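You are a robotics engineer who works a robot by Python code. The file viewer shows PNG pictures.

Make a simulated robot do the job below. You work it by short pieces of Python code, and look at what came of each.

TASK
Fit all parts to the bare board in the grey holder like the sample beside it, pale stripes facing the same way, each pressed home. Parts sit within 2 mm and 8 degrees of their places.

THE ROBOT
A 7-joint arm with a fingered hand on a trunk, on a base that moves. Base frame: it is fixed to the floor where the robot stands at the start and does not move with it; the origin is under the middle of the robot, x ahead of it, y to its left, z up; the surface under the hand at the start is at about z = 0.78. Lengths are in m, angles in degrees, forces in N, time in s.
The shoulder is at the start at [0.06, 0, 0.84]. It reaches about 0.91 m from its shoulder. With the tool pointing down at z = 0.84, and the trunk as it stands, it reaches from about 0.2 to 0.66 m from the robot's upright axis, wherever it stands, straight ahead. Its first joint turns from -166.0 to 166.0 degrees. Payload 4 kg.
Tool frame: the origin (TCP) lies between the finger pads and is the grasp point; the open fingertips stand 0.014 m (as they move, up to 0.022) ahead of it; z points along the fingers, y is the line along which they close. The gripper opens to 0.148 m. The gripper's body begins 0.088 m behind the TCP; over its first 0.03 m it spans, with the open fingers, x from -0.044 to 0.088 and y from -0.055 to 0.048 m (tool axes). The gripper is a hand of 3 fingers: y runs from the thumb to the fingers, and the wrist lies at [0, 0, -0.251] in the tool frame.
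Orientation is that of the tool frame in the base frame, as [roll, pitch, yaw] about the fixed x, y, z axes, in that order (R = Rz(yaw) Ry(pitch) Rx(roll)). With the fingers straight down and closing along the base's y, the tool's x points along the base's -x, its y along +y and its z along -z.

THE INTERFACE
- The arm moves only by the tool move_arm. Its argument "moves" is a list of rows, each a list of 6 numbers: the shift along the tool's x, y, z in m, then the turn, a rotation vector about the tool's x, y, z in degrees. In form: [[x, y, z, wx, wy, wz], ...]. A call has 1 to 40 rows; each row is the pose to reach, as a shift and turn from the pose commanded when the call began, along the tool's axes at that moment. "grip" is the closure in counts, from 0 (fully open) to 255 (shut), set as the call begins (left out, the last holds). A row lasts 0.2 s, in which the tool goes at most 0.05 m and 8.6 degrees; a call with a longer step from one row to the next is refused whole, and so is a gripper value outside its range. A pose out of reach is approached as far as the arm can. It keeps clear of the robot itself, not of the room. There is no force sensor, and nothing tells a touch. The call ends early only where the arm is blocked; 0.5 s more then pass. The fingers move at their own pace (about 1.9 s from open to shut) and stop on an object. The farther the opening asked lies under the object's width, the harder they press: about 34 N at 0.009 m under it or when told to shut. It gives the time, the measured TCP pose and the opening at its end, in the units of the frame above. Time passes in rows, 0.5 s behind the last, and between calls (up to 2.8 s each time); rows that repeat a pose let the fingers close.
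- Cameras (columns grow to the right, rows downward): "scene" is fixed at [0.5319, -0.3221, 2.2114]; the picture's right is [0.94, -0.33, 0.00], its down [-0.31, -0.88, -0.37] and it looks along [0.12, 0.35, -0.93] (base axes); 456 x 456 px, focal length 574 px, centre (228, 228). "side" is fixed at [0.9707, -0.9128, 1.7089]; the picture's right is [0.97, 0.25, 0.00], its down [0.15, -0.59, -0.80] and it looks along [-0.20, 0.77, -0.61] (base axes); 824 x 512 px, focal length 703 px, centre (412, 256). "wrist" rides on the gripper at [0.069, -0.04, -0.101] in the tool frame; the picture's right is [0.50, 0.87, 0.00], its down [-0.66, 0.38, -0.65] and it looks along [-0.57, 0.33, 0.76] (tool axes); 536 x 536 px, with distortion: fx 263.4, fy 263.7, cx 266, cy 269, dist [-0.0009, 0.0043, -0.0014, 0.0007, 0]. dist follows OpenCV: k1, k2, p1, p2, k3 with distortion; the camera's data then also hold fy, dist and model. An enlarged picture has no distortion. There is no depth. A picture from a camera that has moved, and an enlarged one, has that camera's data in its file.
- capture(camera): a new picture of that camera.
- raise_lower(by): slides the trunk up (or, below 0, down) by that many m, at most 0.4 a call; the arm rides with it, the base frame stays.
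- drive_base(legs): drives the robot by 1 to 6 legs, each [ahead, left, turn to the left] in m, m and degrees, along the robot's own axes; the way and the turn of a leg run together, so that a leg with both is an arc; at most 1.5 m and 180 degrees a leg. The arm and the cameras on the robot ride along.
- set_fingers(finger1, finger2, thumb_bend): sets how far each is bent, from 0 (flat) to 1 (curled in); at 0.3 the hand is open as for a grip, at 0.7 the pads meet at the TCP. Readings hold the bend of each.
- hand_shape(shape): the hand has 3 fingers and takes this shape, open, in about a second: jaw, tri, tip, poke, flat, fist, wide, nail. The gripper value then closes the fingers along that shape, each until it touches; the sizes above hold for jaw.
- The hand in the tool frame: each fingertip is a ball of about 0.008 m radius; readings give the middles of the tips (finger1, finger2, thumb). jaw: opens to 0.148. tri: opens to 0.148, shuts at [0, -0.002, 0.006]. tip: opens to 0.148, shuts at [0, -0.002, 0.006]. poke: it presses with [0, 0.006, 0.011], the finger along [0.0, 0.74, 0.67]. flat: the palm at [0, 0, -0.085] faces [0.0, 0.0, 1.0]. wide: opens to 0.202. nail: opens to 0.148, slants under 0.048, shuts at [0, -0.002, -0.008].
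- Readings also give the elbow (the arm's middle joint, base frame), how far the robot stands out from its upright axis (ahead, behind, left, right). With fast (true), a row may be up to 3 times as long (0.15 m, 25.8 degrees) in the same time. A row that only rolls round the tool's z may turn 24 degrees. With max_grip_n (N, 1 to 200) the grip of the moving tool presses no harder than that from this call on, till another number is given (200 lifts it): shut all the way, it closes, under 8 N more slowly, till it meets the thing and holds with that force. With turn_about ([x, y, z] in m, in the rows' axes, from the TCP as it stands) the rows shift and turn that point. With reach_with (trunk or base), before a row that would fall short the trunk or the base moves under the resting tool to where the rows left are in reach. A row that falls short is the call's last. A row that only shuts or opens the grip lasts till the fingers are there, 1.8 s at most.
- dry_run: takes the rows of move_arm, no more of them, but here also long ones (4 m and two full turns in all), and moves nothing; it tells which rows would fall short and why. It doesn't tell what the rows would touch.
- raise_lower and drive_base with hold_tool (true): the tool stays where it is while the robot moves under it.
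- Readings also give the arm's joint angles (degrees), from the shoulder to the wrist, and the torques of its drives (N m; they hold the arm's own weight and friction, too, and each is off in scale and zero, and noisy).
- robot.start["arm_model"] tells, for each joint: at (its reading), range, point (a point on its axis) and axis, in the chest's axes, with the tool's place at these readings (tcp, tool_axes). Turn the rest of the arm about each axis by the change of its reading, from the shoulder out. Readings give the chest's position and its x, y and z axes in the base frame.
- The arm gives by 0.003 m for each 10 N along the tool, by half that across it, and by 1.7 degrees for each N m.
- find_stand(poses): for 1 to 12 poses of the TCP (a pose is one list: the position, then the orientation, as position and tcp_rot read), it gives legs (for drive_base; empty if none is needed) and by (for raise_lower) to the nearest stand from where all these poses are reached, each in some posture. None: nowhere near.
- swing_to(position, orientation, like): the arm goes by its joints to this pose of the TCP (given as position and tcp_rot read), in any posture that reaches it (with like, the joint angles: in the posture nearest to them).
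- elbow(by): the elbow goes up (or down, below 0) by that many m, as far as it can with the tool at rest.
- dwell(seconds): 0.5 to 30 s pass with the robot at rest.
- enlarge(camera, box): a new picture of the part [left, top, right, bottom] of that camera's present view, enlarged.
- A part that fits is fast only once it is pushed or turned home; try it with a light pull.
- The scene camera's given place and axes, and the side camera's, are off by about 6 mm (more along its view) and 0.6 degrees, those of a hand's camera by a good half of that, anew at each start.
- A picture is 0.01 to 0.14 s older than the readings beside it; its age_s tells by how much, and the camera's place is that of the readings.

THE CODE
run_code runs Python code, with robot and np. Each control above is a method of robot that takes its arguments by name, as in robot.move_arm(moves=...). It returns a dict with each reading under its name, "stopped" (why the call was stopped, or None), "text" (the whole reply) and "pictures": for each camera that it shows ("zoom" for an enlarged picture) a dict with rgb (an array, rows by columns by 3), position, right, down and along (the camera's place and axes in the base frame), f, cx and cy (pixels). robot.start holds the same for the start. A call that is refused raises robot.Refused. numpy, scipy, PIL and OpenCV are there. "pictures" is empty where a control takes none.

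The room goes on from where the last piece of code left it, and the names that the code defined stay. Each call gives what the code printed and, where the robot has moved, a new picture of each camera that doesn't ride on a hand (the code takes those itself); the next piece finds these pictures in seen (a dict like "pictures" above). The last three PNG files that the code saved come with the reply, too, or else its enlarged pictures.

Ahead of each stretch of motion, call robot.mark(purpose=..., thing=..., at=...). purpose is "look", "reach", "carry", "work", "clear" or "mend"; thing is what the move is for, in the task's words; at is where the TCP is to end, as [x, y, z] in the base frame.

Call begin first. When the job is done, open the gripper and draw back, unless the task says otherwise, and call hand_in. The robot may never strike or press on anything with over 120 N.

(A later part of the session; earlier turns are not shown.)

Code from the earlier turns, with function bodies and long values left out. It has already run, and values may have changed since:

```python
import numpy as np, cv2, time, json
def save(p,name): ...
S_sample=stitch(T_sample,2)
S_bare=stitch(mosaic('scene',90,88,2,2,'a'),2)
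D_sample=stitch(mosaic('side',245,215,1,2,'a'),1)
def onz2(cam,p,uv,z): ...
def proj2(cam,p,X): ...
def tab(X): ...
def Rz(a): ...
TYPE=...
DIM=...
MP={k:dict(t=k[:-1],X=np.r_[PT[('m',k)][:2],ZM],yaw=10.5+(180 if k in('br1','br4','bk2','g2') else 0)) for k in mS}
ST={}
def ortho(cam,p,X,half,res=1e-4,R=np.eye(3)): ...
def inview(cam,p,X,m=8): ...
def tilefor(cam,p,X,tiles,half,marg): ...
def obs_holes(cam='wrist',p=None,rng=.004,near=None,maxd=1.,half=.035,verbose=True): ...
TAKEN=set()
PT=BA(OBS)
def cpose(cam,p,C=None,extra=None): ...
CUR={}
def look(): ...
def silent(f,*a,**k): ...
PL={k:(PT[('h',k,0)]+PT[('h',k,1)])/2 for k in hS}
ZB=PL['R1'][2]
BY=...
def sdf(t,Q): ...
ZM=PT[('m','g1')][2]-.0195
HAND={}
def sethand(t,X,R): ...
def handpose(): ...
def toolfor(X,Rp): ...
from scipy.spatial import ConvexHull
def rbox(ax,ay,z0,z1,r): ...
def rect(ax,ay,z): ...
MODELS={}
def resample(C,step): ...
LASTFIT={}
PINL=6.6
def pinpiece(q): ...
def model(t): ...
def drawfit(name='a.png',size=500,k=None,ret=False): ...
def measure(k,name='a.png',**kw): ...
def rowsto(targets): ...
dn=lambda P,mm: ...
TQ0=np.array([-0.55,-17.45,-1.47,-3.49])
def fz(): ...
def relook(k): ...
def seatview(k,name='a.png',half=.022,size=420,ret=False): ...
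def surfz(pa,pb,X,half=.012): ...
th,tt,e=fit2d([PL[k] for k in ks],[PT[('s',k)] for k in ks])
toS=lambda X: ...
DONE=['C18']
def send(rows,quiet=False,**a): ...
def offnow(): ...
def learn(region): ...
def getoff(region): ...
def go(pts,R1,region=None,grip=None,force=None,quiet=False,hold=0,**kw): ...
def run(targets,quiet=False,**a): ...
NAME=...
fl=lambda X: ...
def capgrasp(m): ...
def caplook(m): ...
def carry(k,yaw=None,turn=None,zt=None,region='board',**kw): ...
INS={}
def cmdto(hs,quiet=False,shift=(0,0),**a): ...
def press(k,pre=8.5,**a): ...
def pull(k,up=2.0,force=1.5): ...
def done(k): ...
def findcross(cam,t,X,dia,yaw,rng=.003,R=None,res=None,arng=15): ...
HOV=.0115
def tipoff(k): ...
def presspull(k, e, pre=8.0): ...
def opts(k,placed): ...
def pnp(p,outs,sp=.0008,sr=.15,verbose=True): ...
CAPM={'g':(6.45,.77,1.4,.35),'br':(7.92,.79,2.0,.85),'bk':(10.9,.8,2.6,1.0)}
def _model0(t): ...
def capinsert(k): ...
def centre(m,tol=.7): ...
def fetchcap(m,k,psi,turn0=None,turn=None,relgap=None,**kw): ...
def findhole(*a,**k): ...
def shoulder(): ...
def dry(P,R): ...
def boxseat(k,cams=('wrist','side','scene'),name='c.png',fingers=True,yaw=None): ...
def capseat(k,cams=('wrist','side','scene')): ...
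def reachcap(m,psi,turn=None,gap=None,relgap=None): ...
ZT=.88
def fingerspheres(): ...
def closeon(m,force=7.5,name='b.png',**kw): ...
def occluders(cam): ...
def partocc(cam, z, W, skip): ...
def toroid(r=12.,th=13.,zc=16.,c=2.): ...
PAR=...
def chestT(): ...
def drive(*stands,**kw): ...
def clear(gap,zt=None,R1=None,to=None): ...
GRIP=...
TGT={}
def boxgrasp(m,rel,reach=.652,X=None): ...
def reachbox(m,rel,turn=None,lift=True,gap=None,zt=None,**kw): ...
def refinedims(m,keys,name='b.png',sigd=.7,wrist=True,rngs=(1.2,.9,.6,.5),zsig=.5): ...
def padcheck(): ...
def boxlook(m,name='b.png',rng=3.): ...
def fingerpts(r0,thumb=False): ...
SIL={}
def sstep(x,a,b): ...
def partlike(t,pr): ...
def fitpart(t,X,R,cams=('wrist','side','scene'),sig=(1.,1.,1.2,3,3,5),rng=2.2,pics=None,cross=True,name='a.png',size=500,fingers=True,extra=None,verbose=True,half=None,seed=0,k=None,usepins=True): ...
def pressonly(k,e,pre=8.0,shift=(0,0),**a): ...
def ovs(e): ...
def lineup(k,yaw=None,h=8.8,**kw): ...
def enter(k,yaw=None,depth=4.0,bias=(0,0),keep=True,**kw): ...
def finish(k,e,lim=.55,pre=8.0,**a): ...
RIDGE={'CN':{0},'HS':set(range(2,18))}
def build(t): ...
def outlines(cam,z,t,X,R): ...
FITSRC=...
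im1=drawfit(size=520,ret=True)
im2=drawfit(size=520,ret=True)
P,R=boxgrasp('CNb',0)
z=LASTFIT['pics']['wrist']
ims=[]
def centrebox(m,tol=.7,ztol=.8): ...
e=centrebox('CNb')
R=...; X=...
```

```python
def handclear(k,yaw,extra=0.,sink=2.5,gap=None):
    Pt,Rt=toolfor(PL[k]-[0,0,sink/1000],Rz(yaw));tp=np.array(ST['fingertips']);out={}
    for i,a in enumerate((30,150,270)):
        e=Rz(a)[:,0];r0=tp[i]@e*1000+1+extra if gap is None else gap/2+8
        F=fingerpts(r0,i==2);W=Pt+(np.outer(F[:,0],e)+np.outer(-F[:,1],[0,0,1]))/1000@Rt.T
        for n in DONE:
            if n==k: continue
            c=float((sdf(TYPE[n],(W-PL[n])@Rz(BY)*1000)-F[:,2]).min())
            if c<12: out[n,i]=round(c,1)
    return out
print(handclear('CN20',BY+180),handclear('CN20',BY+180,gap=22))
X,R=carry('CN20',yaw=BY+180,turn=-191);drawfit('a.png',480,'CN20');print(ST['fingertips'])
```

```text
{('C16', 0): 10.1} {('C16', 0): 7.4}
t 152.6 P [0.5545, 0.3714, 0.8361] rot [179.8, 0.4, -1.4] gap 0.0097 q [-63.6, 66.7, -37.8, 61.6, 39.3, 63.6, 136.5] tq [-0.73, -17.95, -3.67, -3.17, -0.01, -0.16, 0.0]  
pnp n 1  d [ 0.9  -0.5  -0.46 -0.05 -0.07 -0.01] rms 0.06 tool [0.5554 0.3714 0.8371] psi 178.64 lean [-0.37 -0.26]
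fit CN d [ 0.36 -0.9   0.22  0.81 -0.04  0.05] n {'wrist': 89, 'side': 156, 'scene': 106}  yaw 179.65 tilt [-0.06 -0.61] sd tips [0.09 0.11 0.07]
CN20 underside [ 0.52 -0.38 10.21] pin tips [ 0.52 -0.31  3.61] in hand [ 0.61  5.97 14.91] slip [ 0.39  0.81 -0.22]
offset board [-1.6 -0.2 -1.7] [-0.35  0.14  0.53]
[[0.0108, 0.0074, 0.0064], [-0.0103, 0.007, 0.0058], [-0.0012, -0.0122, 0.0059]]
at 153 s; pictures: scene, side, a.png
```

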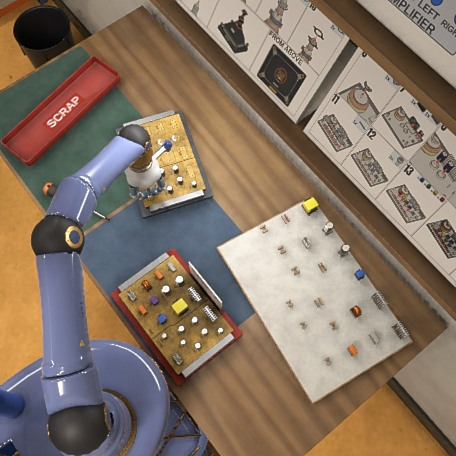

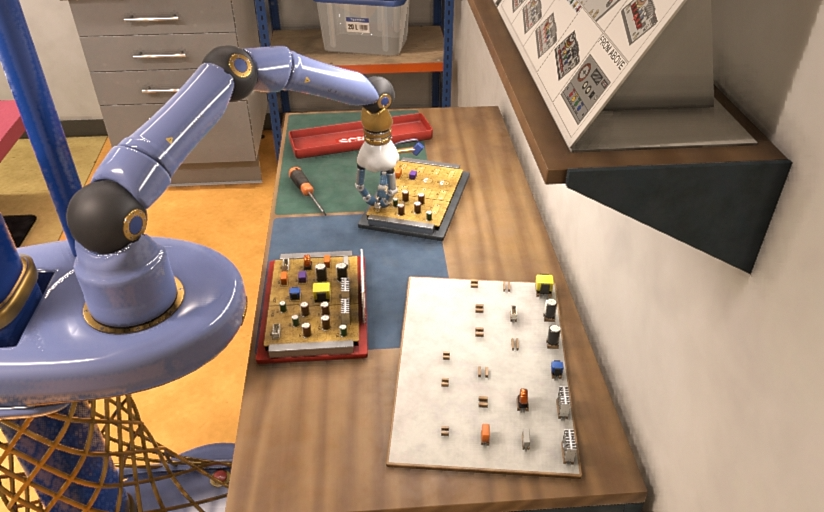

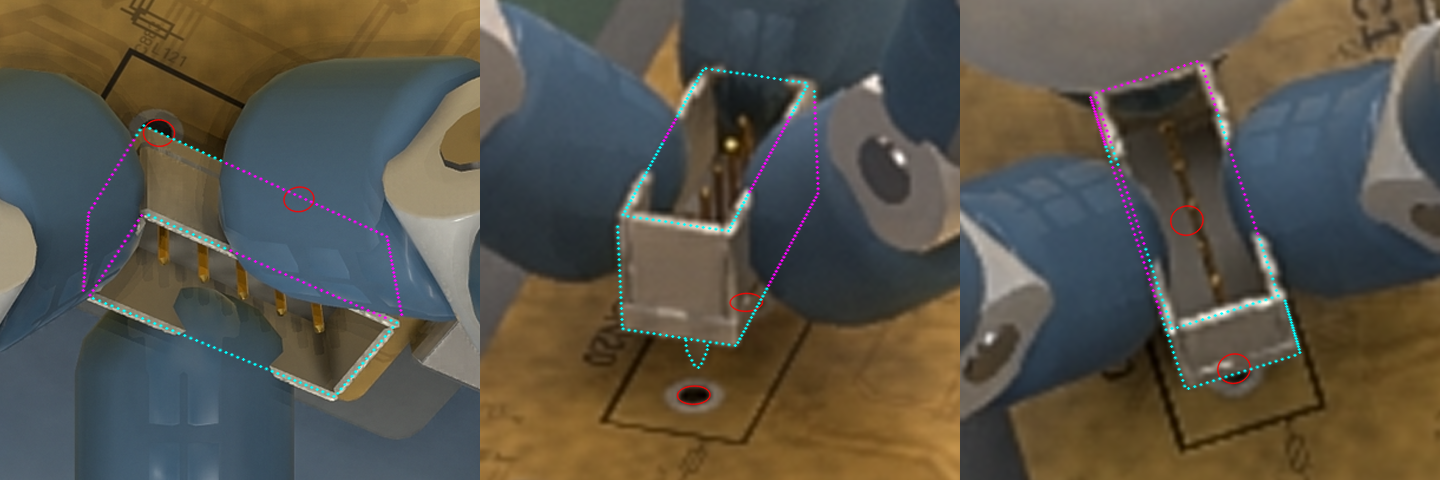

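```python
BC=np.r_[np.mean([PL[k][:2] for k in PL],0),ZB]
REF,fref=ortho('scene',S_bare,BC,.135,1e-4)
def prep(im,s=2.2):
    g=im[...,0].astype(np.float32);return cv2.GaussianBlur(g,(0,0),s)/(cv2.GaussianBlur(g,(0,0),22)+5)
REFP=prep(REF,1.);n=len(REF);cc=(n-1)/2
y,x=np.mgrid[:n,:n];Wx=(x-cc)*1e-4+BC[0];Wy=-(y-cc)*1e-4+BC[1]
cor=np.array([onz2('scene',S_bare,uv,ZB)[:2] for uv in((187,254),(533,154),(693,604),(333,714))]);msk=np.zeros((n,n),np.uint8)
cv2.fillPoly(msk,[np.c_[(cor[:,0]-BC[0])/1e-4+cc,-(cor[:,1]-BC[1])/1e-4+cc].astype(np.int32)],255);msk=cv2.erode(msk,np.ones((81,81),np.uint8))
F=cv2.goodFeaturesToTrack(cv2.GaussianBlur(REFP,(0,0),2),170,.02,65,mask=msk,blockSize=41)[:,0]
TEX={}
for i,(a,b_) in enumerate(F.astype(int)): TEX['t',i]=REFP[b_-35:b_+36,a-35:a+36].copy();PT['t',i]=fref(a,b_)
print(len(TEX))
def obs_tex(p,near,maxd=.075,rng=.002,nmax=26):
    o,_=cpose('wrist',p);F=occluders('wrist');ids=[]
    for k in TEX:
        X=PT[k]
        if np.linalg.norm(X[:2]-near[:2])>maxd or not inview('wrist',p,X,14): continue
        D=X-o;L=np.linalg.norm(D);D/=L
        if -D[2]<.5: continue
        al=(F[:,:3]-o)@D;dd=np.sqrt(np.clip(np.linalg.norm(F[:,:3]-o,axis=1)**2-al**2,0,None))
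        if (dd<F[:,3]+.003).any(): continue
        Q=X-np.outer(np.linspace(0,.06,25),D)
        if any((sdf(TYPE[m],(Q-PL[m])@Rz(BY)*1000)<4).any() for m in DONE if np.linalg.norm(PL[m]-X)<.07): continue
        ids.append(k)
    ids=sorted(ids,key=lambda k:np.linalg.norm(PT[k]-near))[:nmax];tiles=[];out={}
    for k in ids:
        t=tilefor('wrist',p,PT[k],tiles,.035,.0065);im,f=ortho('wrist',t,PT[k],.00355+rng+.002,1e-4);A=prep(im,2.6)[20:-20,20:-20]
        s=cv2.matchTemplate(A,TEX[k],cv2.TM_CCOEFF_NORMED);j,i=np.unravel_index(s.argmax(),s.shape)
        if s.max()<.8 or min(i,j)<1 or max(i,j)>len(s)-2: continue
        di=.5*(s[j,i-1]-s[j,i+1])/(s[j,i-1]-2*s[j,i]+s[j,i+1]);dj=.5*(s[j-1,i]-s[j+1,i])/(s[j-1,i]-2*s[j,i]+s[j+1,i]);c=(len(s)-1)/2
        Y=PT[k]+np.array([(i+di-c)*1e-4,-(j+dj-c)*1e-4,0]);out[k]=(t,proj2('wrist',t,Y)[0],Y,s.max())
    return out
def relook(k):
    p=look();oh,_=silent(obs_holes,p=p,rng=.003,near=PL[k],maxd=.11)
    ot=obs_tex(p,PL[k],rng=.0035) if len(oh)<9 else {}
    pnp(p,[oh,ot],sp=.001);return p
def measure(k,name='a.png',**kw):
    relook(k);X,R=fitpart(HAND['t'],*handpose(),k=k,name=name,**kw);old=HAND['X'].copy();sethand(HAND['t'],X,R);tip=X-R[:,2]*PINL/1000
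    print(k,'underside',((X-PL[k])*1000).round(2),'pin tips',((tip-PL[k])*1000).round(2),'in hand',(HAND['X']*1000).round(2),'slip',((HAND['X']-old)*1000).round(2));return X,R
X,R=measure('CN20',sig=(.6,.6,.6,2,2,2),size=420,name='b.png')
if np.hypot(*tipoff('CN20'))<1.5: e,R=enter('CN20',BY+180,bias=ovs(tipoff('CN20')),depth=4)
```

```text
170
pnp n 7  d [ 1.2  -0.65 -0.2  -0.   -0.04  0.12] rms 0.11 tool [0.5558 0.3712 0.8374] psi 178.77 lean [-0.4  -0.22]
fit CN d [-0.2   0.01 -0.15 -0.03  0.07 -0.52] n {'wrist': 90, 'side': 154, 'scene': 104}  yaw 179.26 tilt [ 0.04 -0.63] sd tips [0.09 0.11 0.07]
CN20 underside [ 0.64 -0.59 10.32] pin tips [ 0.64 -0.51  3.73] in hand [ 0.41  5.97 15.06] slip [-0.2  -0.    0.15]
t 153.7 P [0.5564, 0.3703, 0.8307] rot [179.9, 0.4, -1.4] gap 0.0097 q [-63.5, 67.1, -37.5, 61.6, 39.4, 63.1, 136.4] tq [0.13, -16.3, -3.61, -3.04, -0.03, -0.05, -0.03]  
pnp n 6  d [ 0.74 -0.09  0.88  0.01 -0.01  0.1 ] rms 0.15 tool [0.556  0.3708 0.8327] psi 178.76 lean [-0.38 -0.12]
fit CN d [ 0.01  0.12 -0.07 -0.65  0.24 -0.03] n {'wrist': 92, 'side': 152, 'scene': 103}  yaw 179.22 tilt [ 0.26 -0.07] sd tips [0.09 0.1  0.07]
CN20 underside [ 0.89 -0.91  5.52] pin tips [ 0.86 -0.91 -1.08] in hand [ 0.39  5.92 15.13] slip [-0.02 -0.05  0.07]
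F 2.7
at 154 s; pictures: scene, side, b.png, a.png
```

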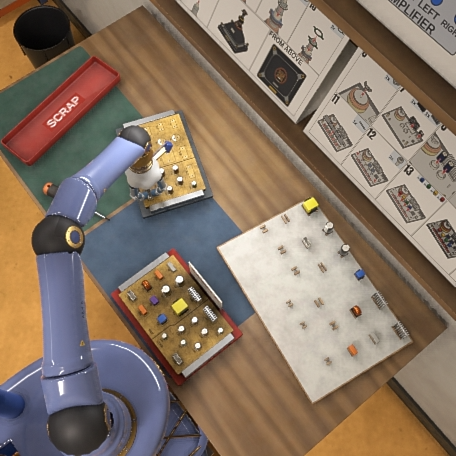

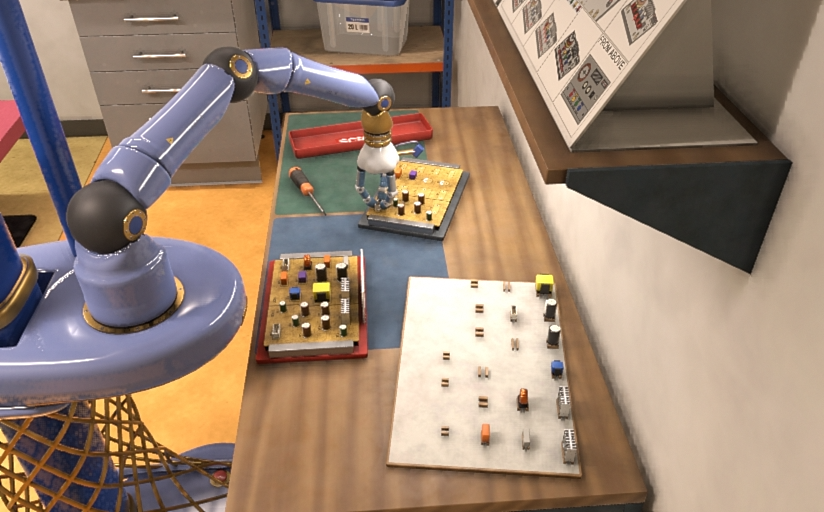

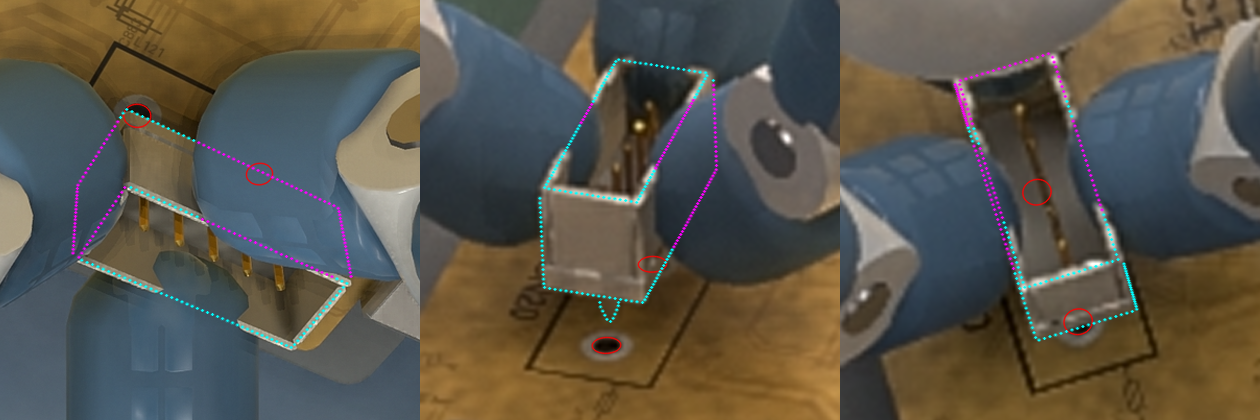

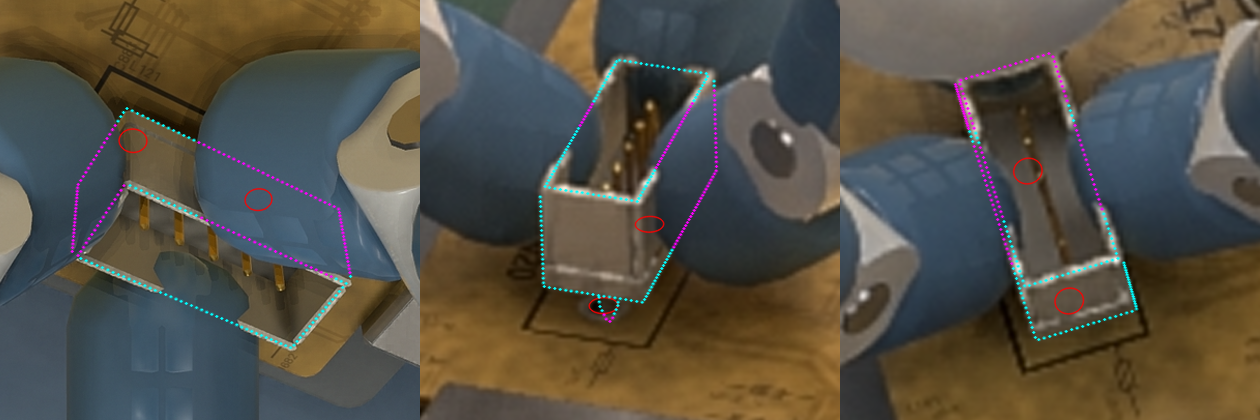

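```python
def press(k,pre=8.5,lead=0,**a):
    robot.mark(purpose='work',thing=NAME[TYPE[k]]+' '+k,at=fl(INS['Pt']))
    h=INS['cmd'];n=max(2,int(np.ceil((h+pre)/2.6)));cmdto([h-.3]*lead+list(np.linspace(h,-pre,n+1)[1:]),**a);relook(k);print('F',fz(),ST['fingertips'])
    return capseat(k) if TYPE[k] in CAPM else boxseat(k)
s=pressonly('CN20',e,7.5,shift=-tipoff('CN20')*.85,lead=1);drawfit('c.png',440)
```

```text
t 155.4 P [0.5549, 0.3721, 0.8244] rot [-179.9, 0.2, -1.2] gap 0.01 q [-64.1, 68.5, -39.0, 61.1, 41.3, 63.1, 135.9] tq [-0.19, -10.17, -1.4, -1.06, 0.0, -0.17, 0.01]  
pnp n 6  d [ 0.34 -0.48 -0.3  -0.03  0.01  0.01] rms 0.13 tool [0.5552 0.3719 0.8265] psi 178.8 lean [-0.2  -0.04]
F 12.9 [[0.0108, 0.0074, 0.0064], [-0.0103, 0.007, 0.0058], [0.0007, -0.012, 0.0059]]
CN20 seat (outline) [-0.   -0.03  0.41] tilt [-0.1  0.4] yaw -0.1
at 155 s; pictures: scene, side, c.png
```

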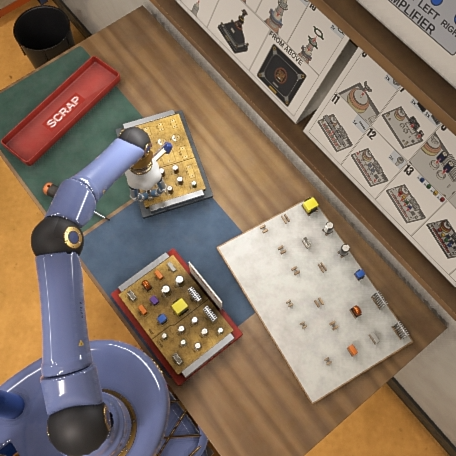

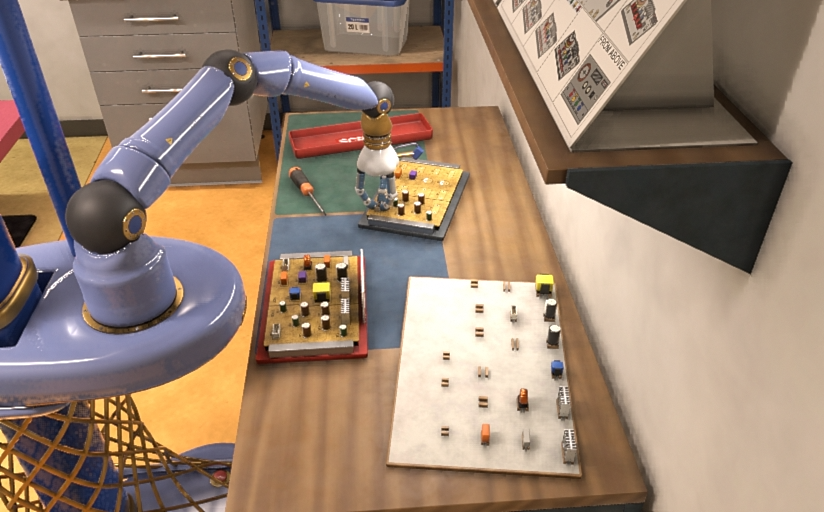

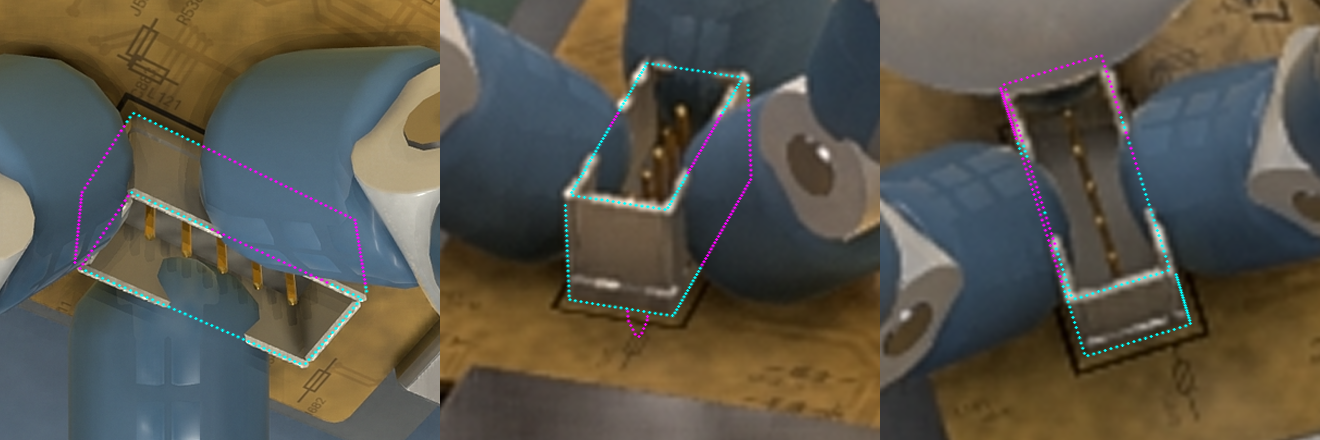

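```python
HOME={}
SYs=BY+th
for k in('CN20','CN5','CX4','CX3','K8','R1','L2','T11','T10','HS12','HS9','C18','C15'):
    t=TYPE[k];X0=toS(PL[k]);pics={'side':D_sample,'scene':S_sample}
    X,R=fitpart(t,X0,Rz(SYs),pics=pics,sig=(.3,.3,1,.05,.05,.1),rng=1.8,usepins=False,fingers=False,name=None,verbose=False);HOME[k]=(X[2]-ZB)*1000+.33;print(k,((X-X0)*1000).round(2),'home reads',round(HOME[k],2))
for m in('CNa','CXb','R','L','T10','T11','HSa'):
    X,R=fitpart(MP[m]['t'],MP[m]['X'],Rz(10.5),pics=MP[m]['pics'],sig=(.5,.5,1,.05,.05,.1),rng=1.8,usepins=False,fingers=False,name=None,verbose=False);print(m,((X-MP[m]['X'])*1000).round(2))
save(np.zeros((8,8,3),np.uint8),'a.png')
```

```text
CN20 [-0.04 -0.01  0.07] home reads 0.4
CN5 [-0.1   0.06  0.51] home reads 0.84
CX4 [-0.1   0.08  0.3 ] home reads 0.63
CX3 [-0.11  0.2   0.15] home reads 0.48
K8 [-0.11  0.17  0.43] home reads 0.76
R1 [-0.11 -0.2   0.86] home reads 1.19
L2 [-0.07  0.1   0.23] home reads 0.56
T11 [-0.05 -0.25  0.78] home reads 1.11
T10 [-0.06  0.28  0.04] home reads 0.37
HS12 [ 0.01 -0.04  0.17] home reads 0.5
HS9 [ 0.02 -0.07  0.49] home reads 0.82
C18 [-0.06  0.12  0.03] home reads 0.36
C15 [-0.08  0.05 -0.17] home reads 0.16
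CNa [-0.03 -0.2   0.37]
CXb [-0.3  -0.07  0.17]
R [-0.01 -0.07  0.31]
L [-0.03 -0.03  0.13]
T10 [-0.02 -0.07  0.19]
T11 [-0.02 -1.02  1.22]
HSa [-0.06 -0.05  0.46]
at 155 s; pictures: a.png
```

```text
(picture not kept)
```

```python
s=pull('CN20',up=3.6)
if s[2]<.65:
    done('CN20');e=reachbox('CNa',-180,gap=26);e=centrebox('CNa')
    if np.hypot(*e[:2])<1. and abs(e[2])<1.2: X,R=closeon('CNa',cams=('wrist','side'),name='a.png');drawfit('a.png',460)
    boxseat('CN20',('side','scene'),name=None)
```

```text
t 156.6 P [0.5547, 0.372, 0.8292] rot [179.8, 0.4, -1.3] gap 0.0111 q [-64.1, 68.0, -39.0, 61.3, 41.1, 63.6, 136.0] tq [-0.29, -19.58, -4.4, -3.44, -0.06, 0.07, 0.02]  
pnp n 6  d [ 0.82 -0.24 -0.59 -0.01 -0.02  0.06] rms 0.15 tool [0.5552 0.372  0.83  ] psi 178.78 lean [-0.36 -0.25]
pull F -2.7 [[0.0118, 0.0069, 0.0062], [-0.0124, 0.007, 0.0066], [-0.0004, -0.0143, 0.0069]]
CN20 seat (outline) [-0.01 -0.02  0.46] tilt [-0. -0.] yaw -0.2
CNa distance 0.667 lean 3.3
t 160.4 P [0.9014, 0.1117, 0.815] rot [-178.9, -3.3, 10.5] gap 0.0267 q [-15.4, 80.0, -35.1, 32.6, 37.1, 69.9, 94.6] tq [-0.65, -19.41, -2.81, -3.05, -0.04, -0.22, -0.01]  
camera shift [ 1.76 -0.95 -0.01] error mm [1.11 2.08 2.37]
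offset mat [ 1.3  1.8 -0.3] [-0.    0.24  0.39]
t 160.9 P [0.9007, 0.1091, 0.8133] rot [-178.9, -3.2, 10.5] gap 0.0267 q [-15.6, 79.7, -35.1, 33.7, 37.1, 69.4, 94.2] tq [-0.5, -19.61, -2.57, -3.53, -0.04, -0.24, -0.05]  
camera shift [1.64 0.3  0.05] error mm [0.07 0.8  0.95]
t 162.1 P [0.9008, 0.1093, 0.8136] rot [-178.9, -3.3, 10.5] gap 0.0104 q [-15.6, 79.7, -35.1, 33.6, 37.1, 69.4, 94.2] tq [-0.6, -18.87, -2.37, -3.3, 0.06, -0.16, -0.02]  
[[0.0112, 0.0059, 0.0057], [-0.0101, 0.0054, 0.0062], [0.0002, -0.0124, 0.0054]]
fit CN d [ 0.34  0.08 -0.41  0.58 -1.65 -0.04] n {'wrist': 88, 'side': 137}  yaw 10.45 tilt [-1.65 -0.58] sd tips [0.13 0.13 0.07]
in hand [-0.24  6.41 16.05]
CN20 seat (outline) [-0.03 -0.1   0.43] tilt [0.2 0.5] yaw -0.3
at 162 s; pictures: scene, side, c.png, b.png, a.png
```

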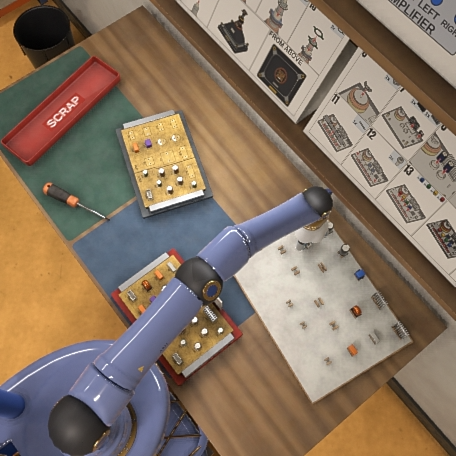

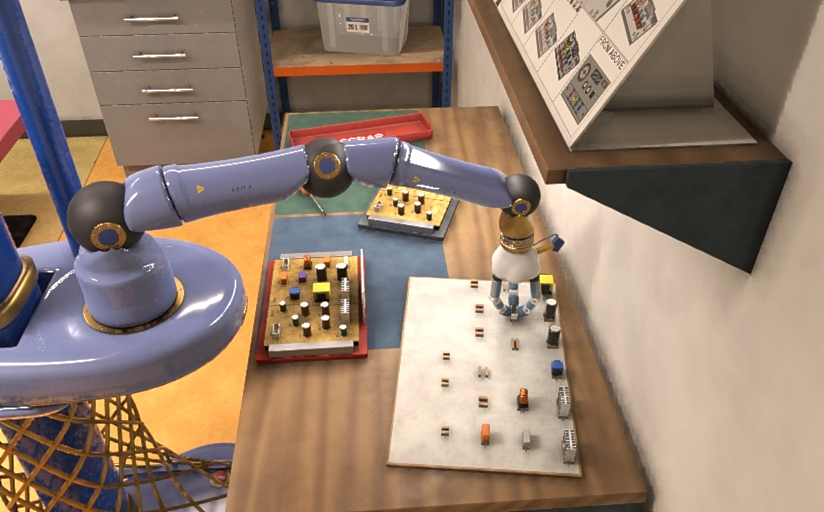

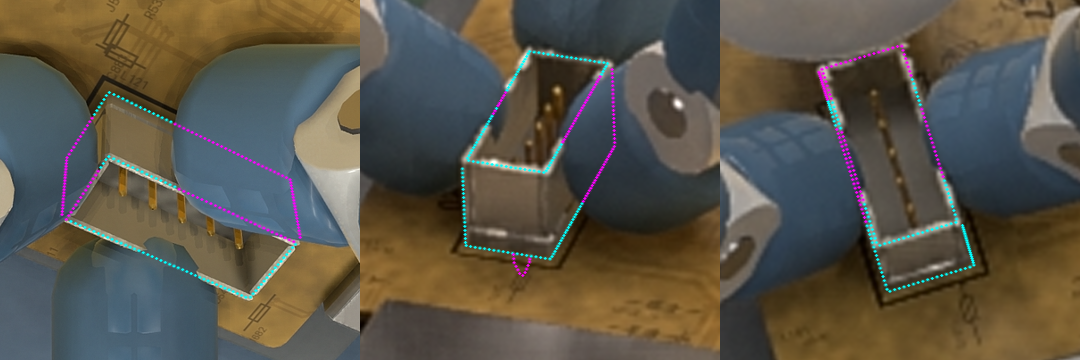

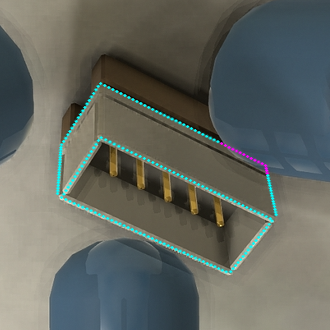

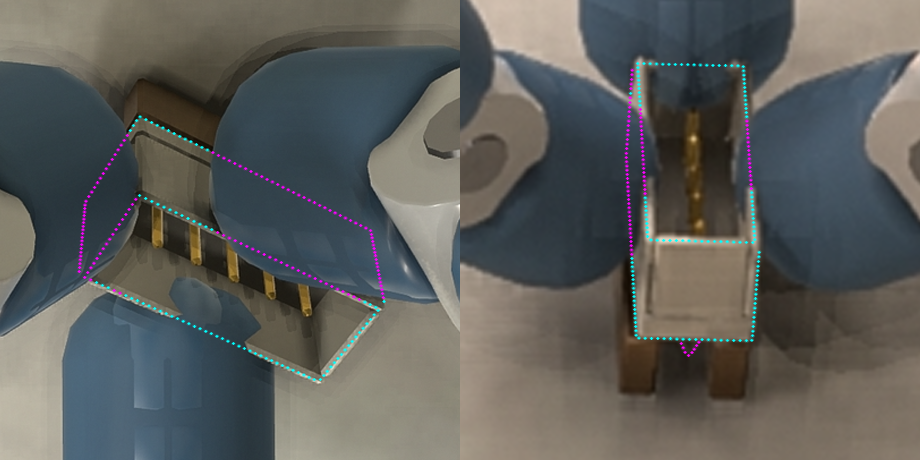

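```python
for uv in((207,243),(509,155)):
    X=onz2('scene',S_bare,uv,ZB+.0023);print('bar inner edge, y from CN5/L2/R1',[round(float((Rz(-BY)@(X-PL[k]))[1]*1000),1) for k in('CN5','L2','CX3','R1')])
print(handclear('CN5',BY),handclear('CN5',BY,gap=24))
def liftdrive(k,*stands,zt=None,R1=None,to=None):
    zt=zt or ZT;robot.mark(purpose='carry',thing=NAME[HAND['t']]+' '+k,at=fl(PL[k]+[0,0,HAND['X'][2]]))
    go([np.r_[CUR['P'][:2],zt]]+([to] if to is not None else []),CUR['R'] if R1 is None else R1,v0=.005,v1=.012,quiet=True,rspan=(.2,1));drive(*stands)
def carry(k,yaw=None,turn=None,zt=None,region='board',lift=True,**kw):
    Pt,Rt=toolfor(PL[k]+[0,0,HOV],Rz(BY if yaw is None else yaw));zt=zt or ZT
    robot.mark(purpose='carry',thing=NAME[HAND['t']]+' '+k,at=fl(Pt-[0,0,HOV]))
    a=dict(rspan=(.07 if lift else 0,.88),rad=.03,v0=.005 if lift else .012,v1=.005);a.update(kw)
    go(([np.r_[CUR['P'][:2],zt]] if lift else [])+[np.r_[Pt[:2],zt],Pt],Rt,region=region,turn=turn,**a)
    X,R=measure(k,sig=(.6,.6,.8,2,2,3),size=420);learn(region);TQ0[:]=ST['joint torques'][:4];return X,R
liftdrive('CN5',(.163,0.0,0),zt=.875)
X,R=carry('CN5',lift=False,zt=.875)
```

```text
bar inner edge, y from CN5/L2/R1 [26.4, 28.3, 26.3, 28.3]
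bar inner edge, y from CN5/L2/R1 [26.7, 28.7, 26.6, 28.6]
{} {}
base [ 0.1643 -0.0048  0.147 ] t 165.7  reading-CMD [-0.8  3.5 -1.9]
t 169.0 P [0.5629, 0.5718, 0.8391] rot [-179.1, -1.5, -0.8] gap 0.011 q [-53.9, 66.6, -37.1, 60.8, 37.9, 61.9, 127.9] tq [-0.25, -17.51, -3.56, -3.49, 0.01, -0.12, -0.04]  
pnp n 21 [('h', 'CN5', 0)] d [ 0.27 -0.67  0.15 -0.07  0.01  0.07] rms 0.21 tool [0.563  0.571  0.8406] psi 179.36 lean [1.46 0.77]
fit CN d [ 0.33 -0.6   0.8   1.04  0.45  0.19] n {'wrist': 84, 'side': 147, 'scene': 147}  yaw -0.44 tilt [ 0.49 -1.15] sd tips [0.09 0.1  0.07]
CN5 underside [ 1.27  2.94 13.24] pin tips [1.21 3.07 6.64] in hand [ 0.07  6.88 15.25] slip [ 0.31  0.47 -0.8 ]
offset board [-0.9  2.5 -0.2] [-0.13  0.19  0.57]
at 169 s; pictures: scene, side, a.png
```

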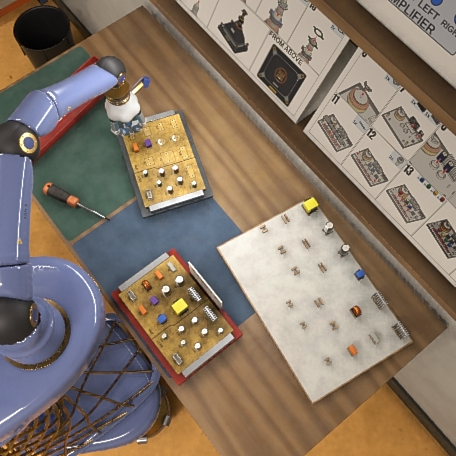

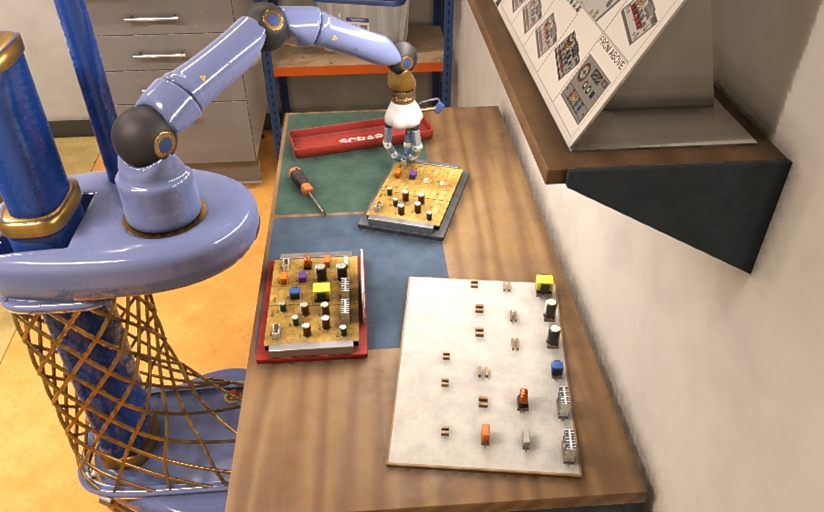

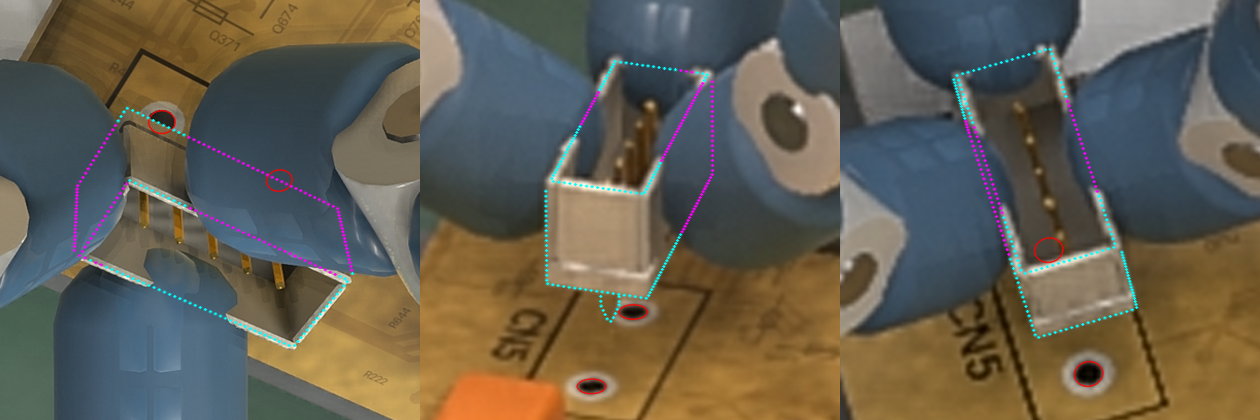

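```python
def finish(k,e,lim=.6,pre=8.0,**a):
    o=tipoff(k);s=pressonly(k,e,pre,shift=-o*.8,lead=int(np.hypot(*o)>.7),**a)
    if s[2]<lim:
        s=pull(k,up=3.6)
        if s[2]<lim+.1: done(k);return True
    return False
def insert(k,yaw=None,lim=.6,pre=8.,**kw):
    if np.hypot(*tipoff(k))>1.7: lineup(k,yaw,name=None,**kw)
    if np.hypot(*tipoff(k))>1.7: print('still off');return False
    e,R=enter(k,yaw,bias=ovs(tipoff(k))*.7,depth=4,**kw)
    if np.hypot(*tipoff(k))<1.3 and e[2]<6.3: return finish(k,e,lim,pre)
    print('not in');return False
ok=insert('CN5',lim=.7,pre=7.5);print(ok)
```

```text
t 169.8 P [0.5591, 0.5693, 0.8343] rot [179.7, -2.1, -1.1] gap 0.0108 q [-54.6, 67.2, -37.7, 60.8, 37.3, 62.0, 129.0] tq [-0.09, -17.4, -3.7, -3.19, -0.04, -0.1, -0.06]  
pnp n 21  d [ 1.98 -0.7   0.65 -0.06 -0.03  0.06] rms 0.22 tool [0.5613 0.5682 0.8361] psi 178.92 lean [ 2.11 -0.52]
fit CN d [ 0.03 -0.15  0.02 -0.39  0.1  -0.28] n {'wrist': 88, 'side': 146, 'scene': 150}  yaw -1.17 tilt [-0.07  0.52] sd tips [0.09 0.1  0.06]
CN5 underside [-0.26 -0.39  8.92] pin tips [-0.25 -0.45  2.32] in hand [ 0.09  7.08 15.23] slip [ 0.02  0.2  -0.02]
t 171.0 P [0.5616, 0.5689, 0.8288] rot [179.7, -2.1, -1.1] gap 0.0108 q [-54.5, 67.7, -37.5, 60.6, 37.4, 61.7, 129.1] tq [-0.23, -17.54, -3.82, -3.03, -0.05, -0.2, -0.02]  
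pnp n 20  d [ 0.74 -0.66  0.99 -0.09 -0.01  0.04] rms 0.24 tool [0.562  0.568  0.8313] psi 178.89 lean [ 2.07 -0.55]
fit CN d [-0.12  0.13 -0.11 -0.23  0.05  0.3 ] n {'wrist': 87, 'side': 136, 'scene': 149}  yaw -0.91 tilt [0.02 0.78] sd tips [0.09 0.1  0.06]
CN5 underside [ 0.28 -0.54  3.99] pin tips [ 0.28 -0.63 -2.61] in hand [-0.05  6.97 15.34] slip [-0.13 -0.11  0.11]
F -0.0
t 172.3 P [0.5607, 0.5691, 0.8245] rot [179.8, -2.2, -1.1] gap 0.0113 q [-54.4, 68.2, -37.2, 60.6, 37.5, 60.9, 129.0] tq [-0.1, -8.96, -0.99, 0.25, -0.14, 0.45, -0.09]  
pnp n 19  d [ 1.91 -0.02  0.3  -0.1  -0.02  0.03] rms 0.22 tool [0.5615 0.5684 0.8264] psi 178.91 lean [ 2.19 -0.35]
F 14.0 [[0.0109, 0.0056, 0.0052], [-0.0103, 0.006, 0.0051], [0.0002, -0.0124, 0.0054]]
CN5 seat (outline) [-0.03 -0.04  0.5 ] tilt [-0.1  0.5] yaw 0.2
t 173.4 P [0.5587, 0.5686, 0.8278] rot [179.5, -1.9, -1.2] gap 0.0106 q [-54.5, 67.7, -37.3, 60.8, 37.3, 61.5, 129.2] tq [-0.23, -19.0, -4.25, -3.67, -0.14, 0.02, -0.04]  
pnp n 18 [('h', 'T11', 0)] d [ 2.   -0.1  -0.14 -0.03 -0.04  0.03] rms 0.23 tool [0.5612 0.568  0.8294] psi 178.88 lean [ 2.02 -0.54]
pull F -2.5 [[0.0119, 0.0073, 0.0062], [-0.0111, 0.006, 0.0062], [0.0002, -0.0128, 0.0063]]
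CN5 seat (outline) [-0.03 -0.07  0.52] tilt [-0.1  0. ] yaw 0.2
True
at 173 s; pictures: scene, side, a.png, c.png
```

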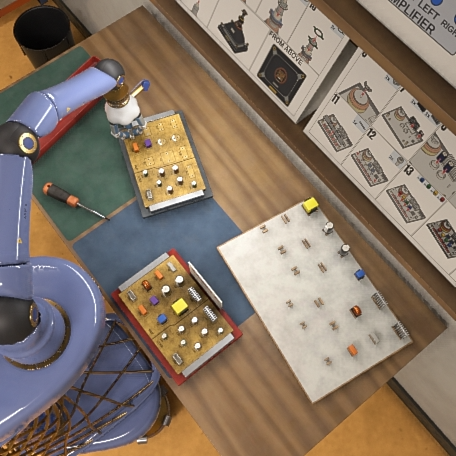

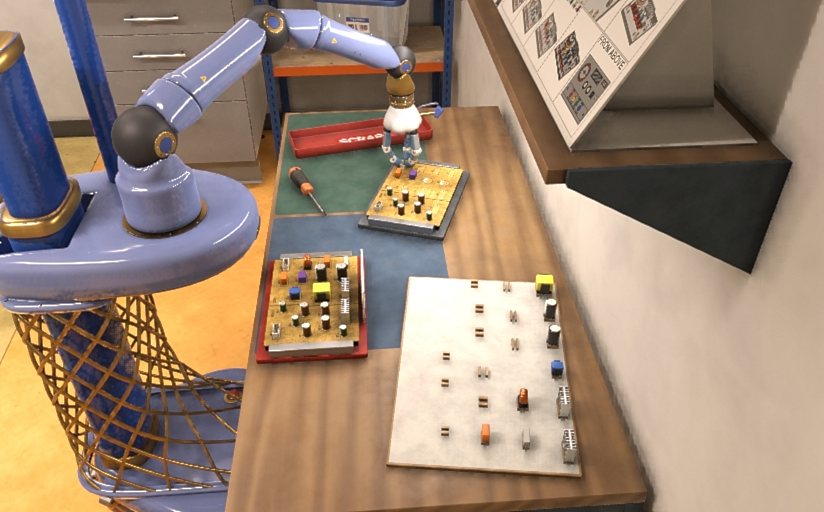

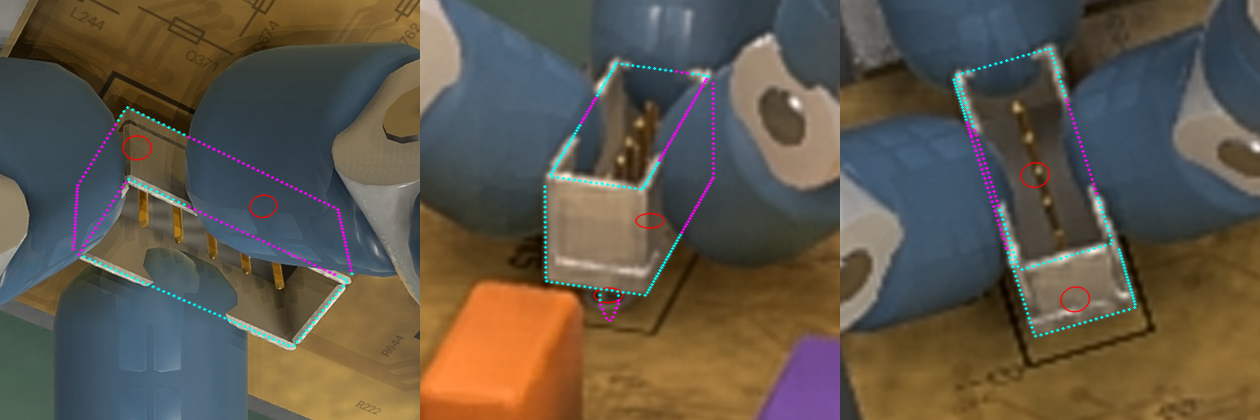

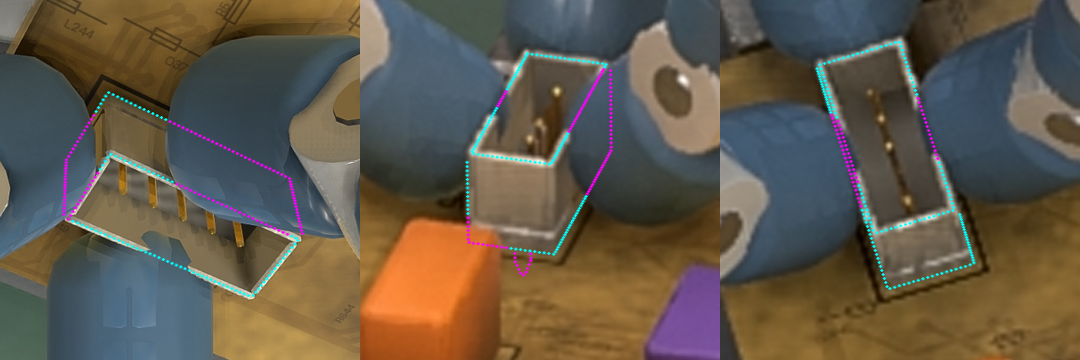

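```python
import inspect, time
print(DONE)
names=[n for n,v in globals().items() if inspect.isfunction(v) and v.__module__ in ('__main__',None,globals().get('__name__'))]
print(names)
print(GRIP); print(DIM); print(PAR)
from PIL import Image
Image.fromarray(robot.capture(camera='side')['pictures']['side']['rgb']).save('a.png')
```

```text
['C18', 'C17', 'C19', 'C14', 'C13', 'C15', 'C16', 'CX4', 'K8', 'CN20', 'CN5']
['save', 'zoom', 'mosaic', 'stitch', 'camR', 'ray', 'proj', 'onz', 'tri', 'darkc', 'wz', 'wmosaic', 'nrm', 'crossc', 'add', 'rpyR', 'cpose', 'ray2', 'onz2', 'trirays', 'tri2', 'proj2', 'zgroup', 'BA', 'h', 'plane', 'tab', 'pose', 'tabx', 'oracle', 'Rz', 'fit2d', 'box', 'circ', 'wire', 'boxaround', 'crop', 'place', 'show', 'showm', 'upd', 'base', 'basetab', 'leg', 'wcap', 'ortho', 'inview', 'zoomat', 'tilefor', 'holeresp', 'findhole', 'obs_holes', 'findcross', 'obs_cross', 'addobs', 'note_he', 'Rpsi', 'psi_of', 'rounded', 'plan', 'gripfor', 'sphere_outline', 'bluemask', 'support', 'tipfit', 'tipsat', 'pkey', '_cpose0', 'settool', 'look', 'pnp', 'go', 'silent', 'tipview', 'tipside', 'capfit', 'onfinger', 'fingerpts', 'sdf', 'clearance', 'report', 'fingerW', 'gripgeom', 'optpts', 'bestopt', 'solve', 'evalorder', 'sethand', 'handpose', 'toolfor', 'pins', 'boardview', 'rbox', 'rect', 'model', 'resample', 'outlines', 'fingerspheres', 'fitpart', 'drawfit', 'pinpiece', '_model0', 'measure', 'rowsto', 'run', 'dn', 'fz', 'capseat', 'relook', 'seatview', 'surfz', 'toS', 'send', 'offnow', 'learn', 'getoff', 'fl', 'capgrasp', 'caplook', 'closeon', 'carry', '_fs0', 'enter', 'cmdto', 'press', 'pull', 'done', 'reachcap', 'centre', 'tipoff', 'capinsert', 'presspull', 'opts', 'fetchcap', '_fh0', 'shoulder', 'dry', 'boxseat', '_cs0', 'occluders', 'partocc', 'toroid', 'build', 'chestT',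 'drive', 'clear', 'boxgrasp', 'boxlook', 'reachbox', 'centrebox', 'refinedims', 'padcheck', 'sstep', 'partlike', 'pressonly', 'ovs', 'lineup', 'finish', 'f', 'handclear', 'fref', 'prep', 'obs_tex', 'liftdrive', 'insert']
{'CX': {'yc': 4.0, 'hz': 18.3, 'gap': 27}, 'K': {'yc': 5.0, 'hz': 16.3, 'gap': 36}, 'R': {'yc': 7, 'hz': 14, 'gap': 26}, 'CN': {'yc': 5.5, 'hz': 15.5, 'gap': 27}, 'L': {'yc': 3, 'hz': 24, 'gap': 29}, 'HS': {'yc': 9.7, 'hz': 29, 'gap': 30}, 'T11': {'yc': 5, 'hz': 17.5, 'gap': 36}, 'T10': {'yc': 7, 'hz': 25, 'gap': 52}}
{'g': (13, 13, 19.5), 'br': (16, 16, 24.6), 'bk': (22, 22, 34.6), 'R': (10, 28, 11), 'CX': (11.8, 23.8, 17.6), 'L': (16, 26, 28), 'CN': (11, 26, 12.3), 'K': (15, 20, 15.8), 'T10': (32, 36, 26.3), 'T11': (19, 23, 17.3), 'HS': (14, 38, 29.3)}
{'CX': {'a': np.float64(11.682981445473493), 'b': np.float64(23.769425011161015), 'h': np.float64(17.53169648254357), 'r': np.float64(1.2199191973562764)}, 'K': {'a': np.float64(14.91385141691753), 'b': np.float64(19.955395003464254), 'h': np.float64(15.808295145133787), 'r': np.float64(1.328771029362124), 'z0': np.float64(-0.24804180081894264)}, 'R': {'a': 10, 'b': 28, 'h': 11, 'r': 1.0}, 'CN': {'a': 11, 'b': 26, 'h': 12.3, 'r': 0.2, 'w': 0.9, 'z0': -0.2}, 'HS': {'a': 14, 'b': 38, 'h': 29.3, 'r': 0.2}, 'L': {'a': 16, 'b': 26, 'h': 28, 'r': 2.0, 'th': 13, 'R': 12, 'hb': 3}, 'T10': {'a': 32, 'b': 36, 'h': 26.3, 'r': 2.0, 'yb': 25, 'ca': 17.6, 'ch': 23.7, 'ba': 29, 'bb': 32, 'hb': 3}, 'T11': {'a': 19, 'b': 23, 'h': 17.3, 'r': 1.8, 'yb': 16, 'ca': 10.5, 'ch': 15.6, 'ba': 17, 'bb': 20.7, 'hb': 2.5}}
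at 173 s; pictures: a.png
```

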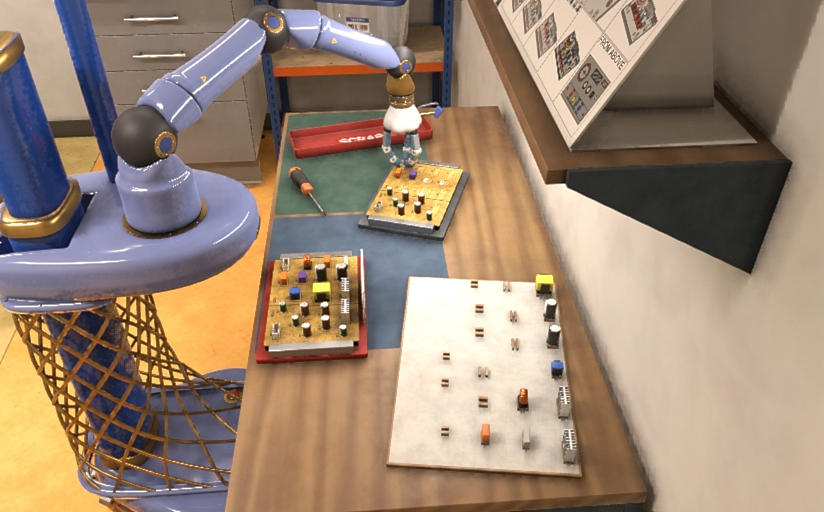

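```python
print(FITSRC)
print({k:(tab(PL[k]).round(4),TYPE[k]) for k in PL})
print({m:(tab(MP[m]['X']).round(4),MP[m]['t'],MP[m]['yaw']) for m in MP if m not in TAKEN})
Image.fromarray(robot.capture(camera='scene')['pictures']['scene']['rgb']).save('a.png')
```

```text
            if not usepins: ok&=~SIL['pin']
            ok&=(W[:,2]>ZB-.0003)|(W[:,1]<.3)|~SIL['pin']
            if W[0,1]>.3: ok&=~partocc(c,z,W,own)
            if FS is not None:
                al=(FS[:,:3]-o)@D.T;dd=np.sqrt(np.clip((np.linalg.norm(FS[:,:3]-o,axis=1)**2)[:,None]-al**2,0,None));ok&=~((dd<FS[:,3:]+MARG)&(al<L+.002)&(al>0)).any(0)
            im=z['rgb'].astype(np.float32);G=q[:,None,None,:]+n[:,None,None,:]*(ss[None,:,None,None]*s[:,None,None,None])+tq[:,None,None,:]*(np.array([-.25,0,.25])[None,None,:,None]*s[:,None,None,None])-.5
            ok&=(q>4).all(1)&(q[:,0]<im.shape[1]-4)&(q[:,1]<im.shape[0]-4)
            pr=np.stack([ndi.map_coordinates(im[...,j],[G[...,1],G[...,0]],order=1,mode='nearest').mean(2) for j in range(3)],-1)
            g=np.linalg.norm(ndi.gaussian_filter1d(np.sqrt(pr+5) if t in CAPM else (pr+5)**.75/3,2.5 if c=='wrist' else 3.,axis=1,order=1),axis=2)/.04
            if t not in CAPM:
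                pl=partlike(t,pr);sh=7 if c=='wrist' else 12;gate=np.c_[np.repeat(pl[:,:1],sh,1),pl[:,:-sh]]
                if t in('CX','K'): gate=gate*(1-np.c_[pl[:,sh:],np.repeat(pl[:,-1:],sh,1)])
                body=sil&~SIL['pin'];g[body]*=gate[body]
                rd=SIL['ridge'];g[rd]=np.clip(-ndi.gaussian_filter1d(((pr[rd]+5)**.75/3).mean(2),10.,axis=1,order=2),0,None)/.04**2*1.2
            g=g/(g.max(1,keepdims=True)+1.5)
            if t!='T11' and FS is not None:
                bl=((pr[...,2]-pr[...,0])/(pr.sum(2)+30)>-.02)&(pr[...,1]>pr[...,0]*1.05);near=((dd<FS[:,3:]+.003)&(al<L+.002)).any(0);ok&=~(bl[:,m-12:m+13].any(1)&near)
            J=np.stack([((proj2(c,z,Q/1000@pose(x+dx)[1].T+pose(x+dx)[0])-q)*n).sum(1)/s/.01 for dx in np.eye(6)*.01],1)
            w={'wrist':1.,'side':.7,'scene':.6}[c]*np.where(Q[:,2]<3,2. if t in CAPM else 1.5,1.)*np.clip(fs/s*10,.3,1)
            PR.append((g*w[:,None])[ok]);JJ.append(J[ok]);used[c]=(Q,ok)
        PR=np.vstack(PR);JJ=np.vstack(JJ)
{'R1': (array([0.8283, 0.3047, 0.812 ]), 'R'), 'CX3': (array([0.7932, 0.3194, 0.812 ]), 'CX'), 'L2': (array([0.7549, 0.3311, 0.812 ]), 'L'), 'CN5': (array([0.7142, 0.3478, 0.812 ]), 'CN'), 'CX4': (array([0.698 , 0.3027, 0.812 ]), 'CX'), 'K8': (array([0.7325, 0.2924, 0.812 ]), 'K'), 'C7': (array([0.7679, 0.2786, 0.812 ]), 'bk'), 'C6': (array([0.8062, 0.2639, 0.812 ]), 'bk'), 'HS9': (array([0.7952, 0.2127, 0.812 ]), 'HS'), 'T10': (array([0.7519, 0.2282, 0.812 ]), 'T10'), 'T11': (array([0.7043, 0.2495, 0.812 ]), 'T11'), 'HS12': (array([0.7742, 0.1544, 0.812 ]), 'HS'), 'C13': (array([0.7425, 0.1785, 0.812 ]), 'br'), 'C14': (array([0.7318, 0.143 , 0.812 ]), 'br'), 'C15': (array([0.7078, 0.1942, 0.812 ]), 'br'), 'C16': (array([0.6941, 0.1386, 0.812 ]), 'br'), 'C17': (array([0.6832, 0.1733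, 0.812 ]), 'g'), 'C18': (array([0.6726, 0.2206, 0.812 ]), 'g'), 'C19': (array([0.7549, 0.1125, 0.812 ]), 'g'), 'CN20': (array([0.6441, 0.165 , 0.812 ]), 'CN')}
{'bk1': (array([ 0.9556, -0.2047,  0.7976]), 'bk', 10.5), 'bk2': (array([ 0.9448, -0.2759,  0.7976]), 'bk', 190.5), 'CXb': (array([ 0.7888, -0.4762,  0.7976]), 'CX', 10.5), 'L': (array([ 0.8621, -0.4114,  0.7976]), 'L', 10.5), 'R': (array([ 0.8515, -0.4877,  0.7976]), 'R', 10.5), 'T10': (array([ 0.962 , -0.126 ,  0.7976]), 'T10', 10.5), 'T11': (array([ 0.9349, -0.3471,  0.7976]), 'T11', 10.5), 'HSa': (array([ 0.9254, -0.4272,  0.7976]), 'HS', 10.5), 'HSb': (array([ 0.9122, -0.5141,  0.7976]), 'HS', 10.5)}
at 173 s; pictures: a.png
```

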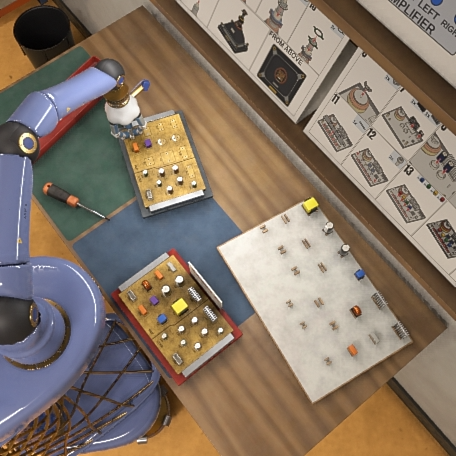

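```python
Image.fromarray(np.zeros((8,8,3),np.uint8)).save('a.png')
```

```text
at 173 s; pictures: a.png
```

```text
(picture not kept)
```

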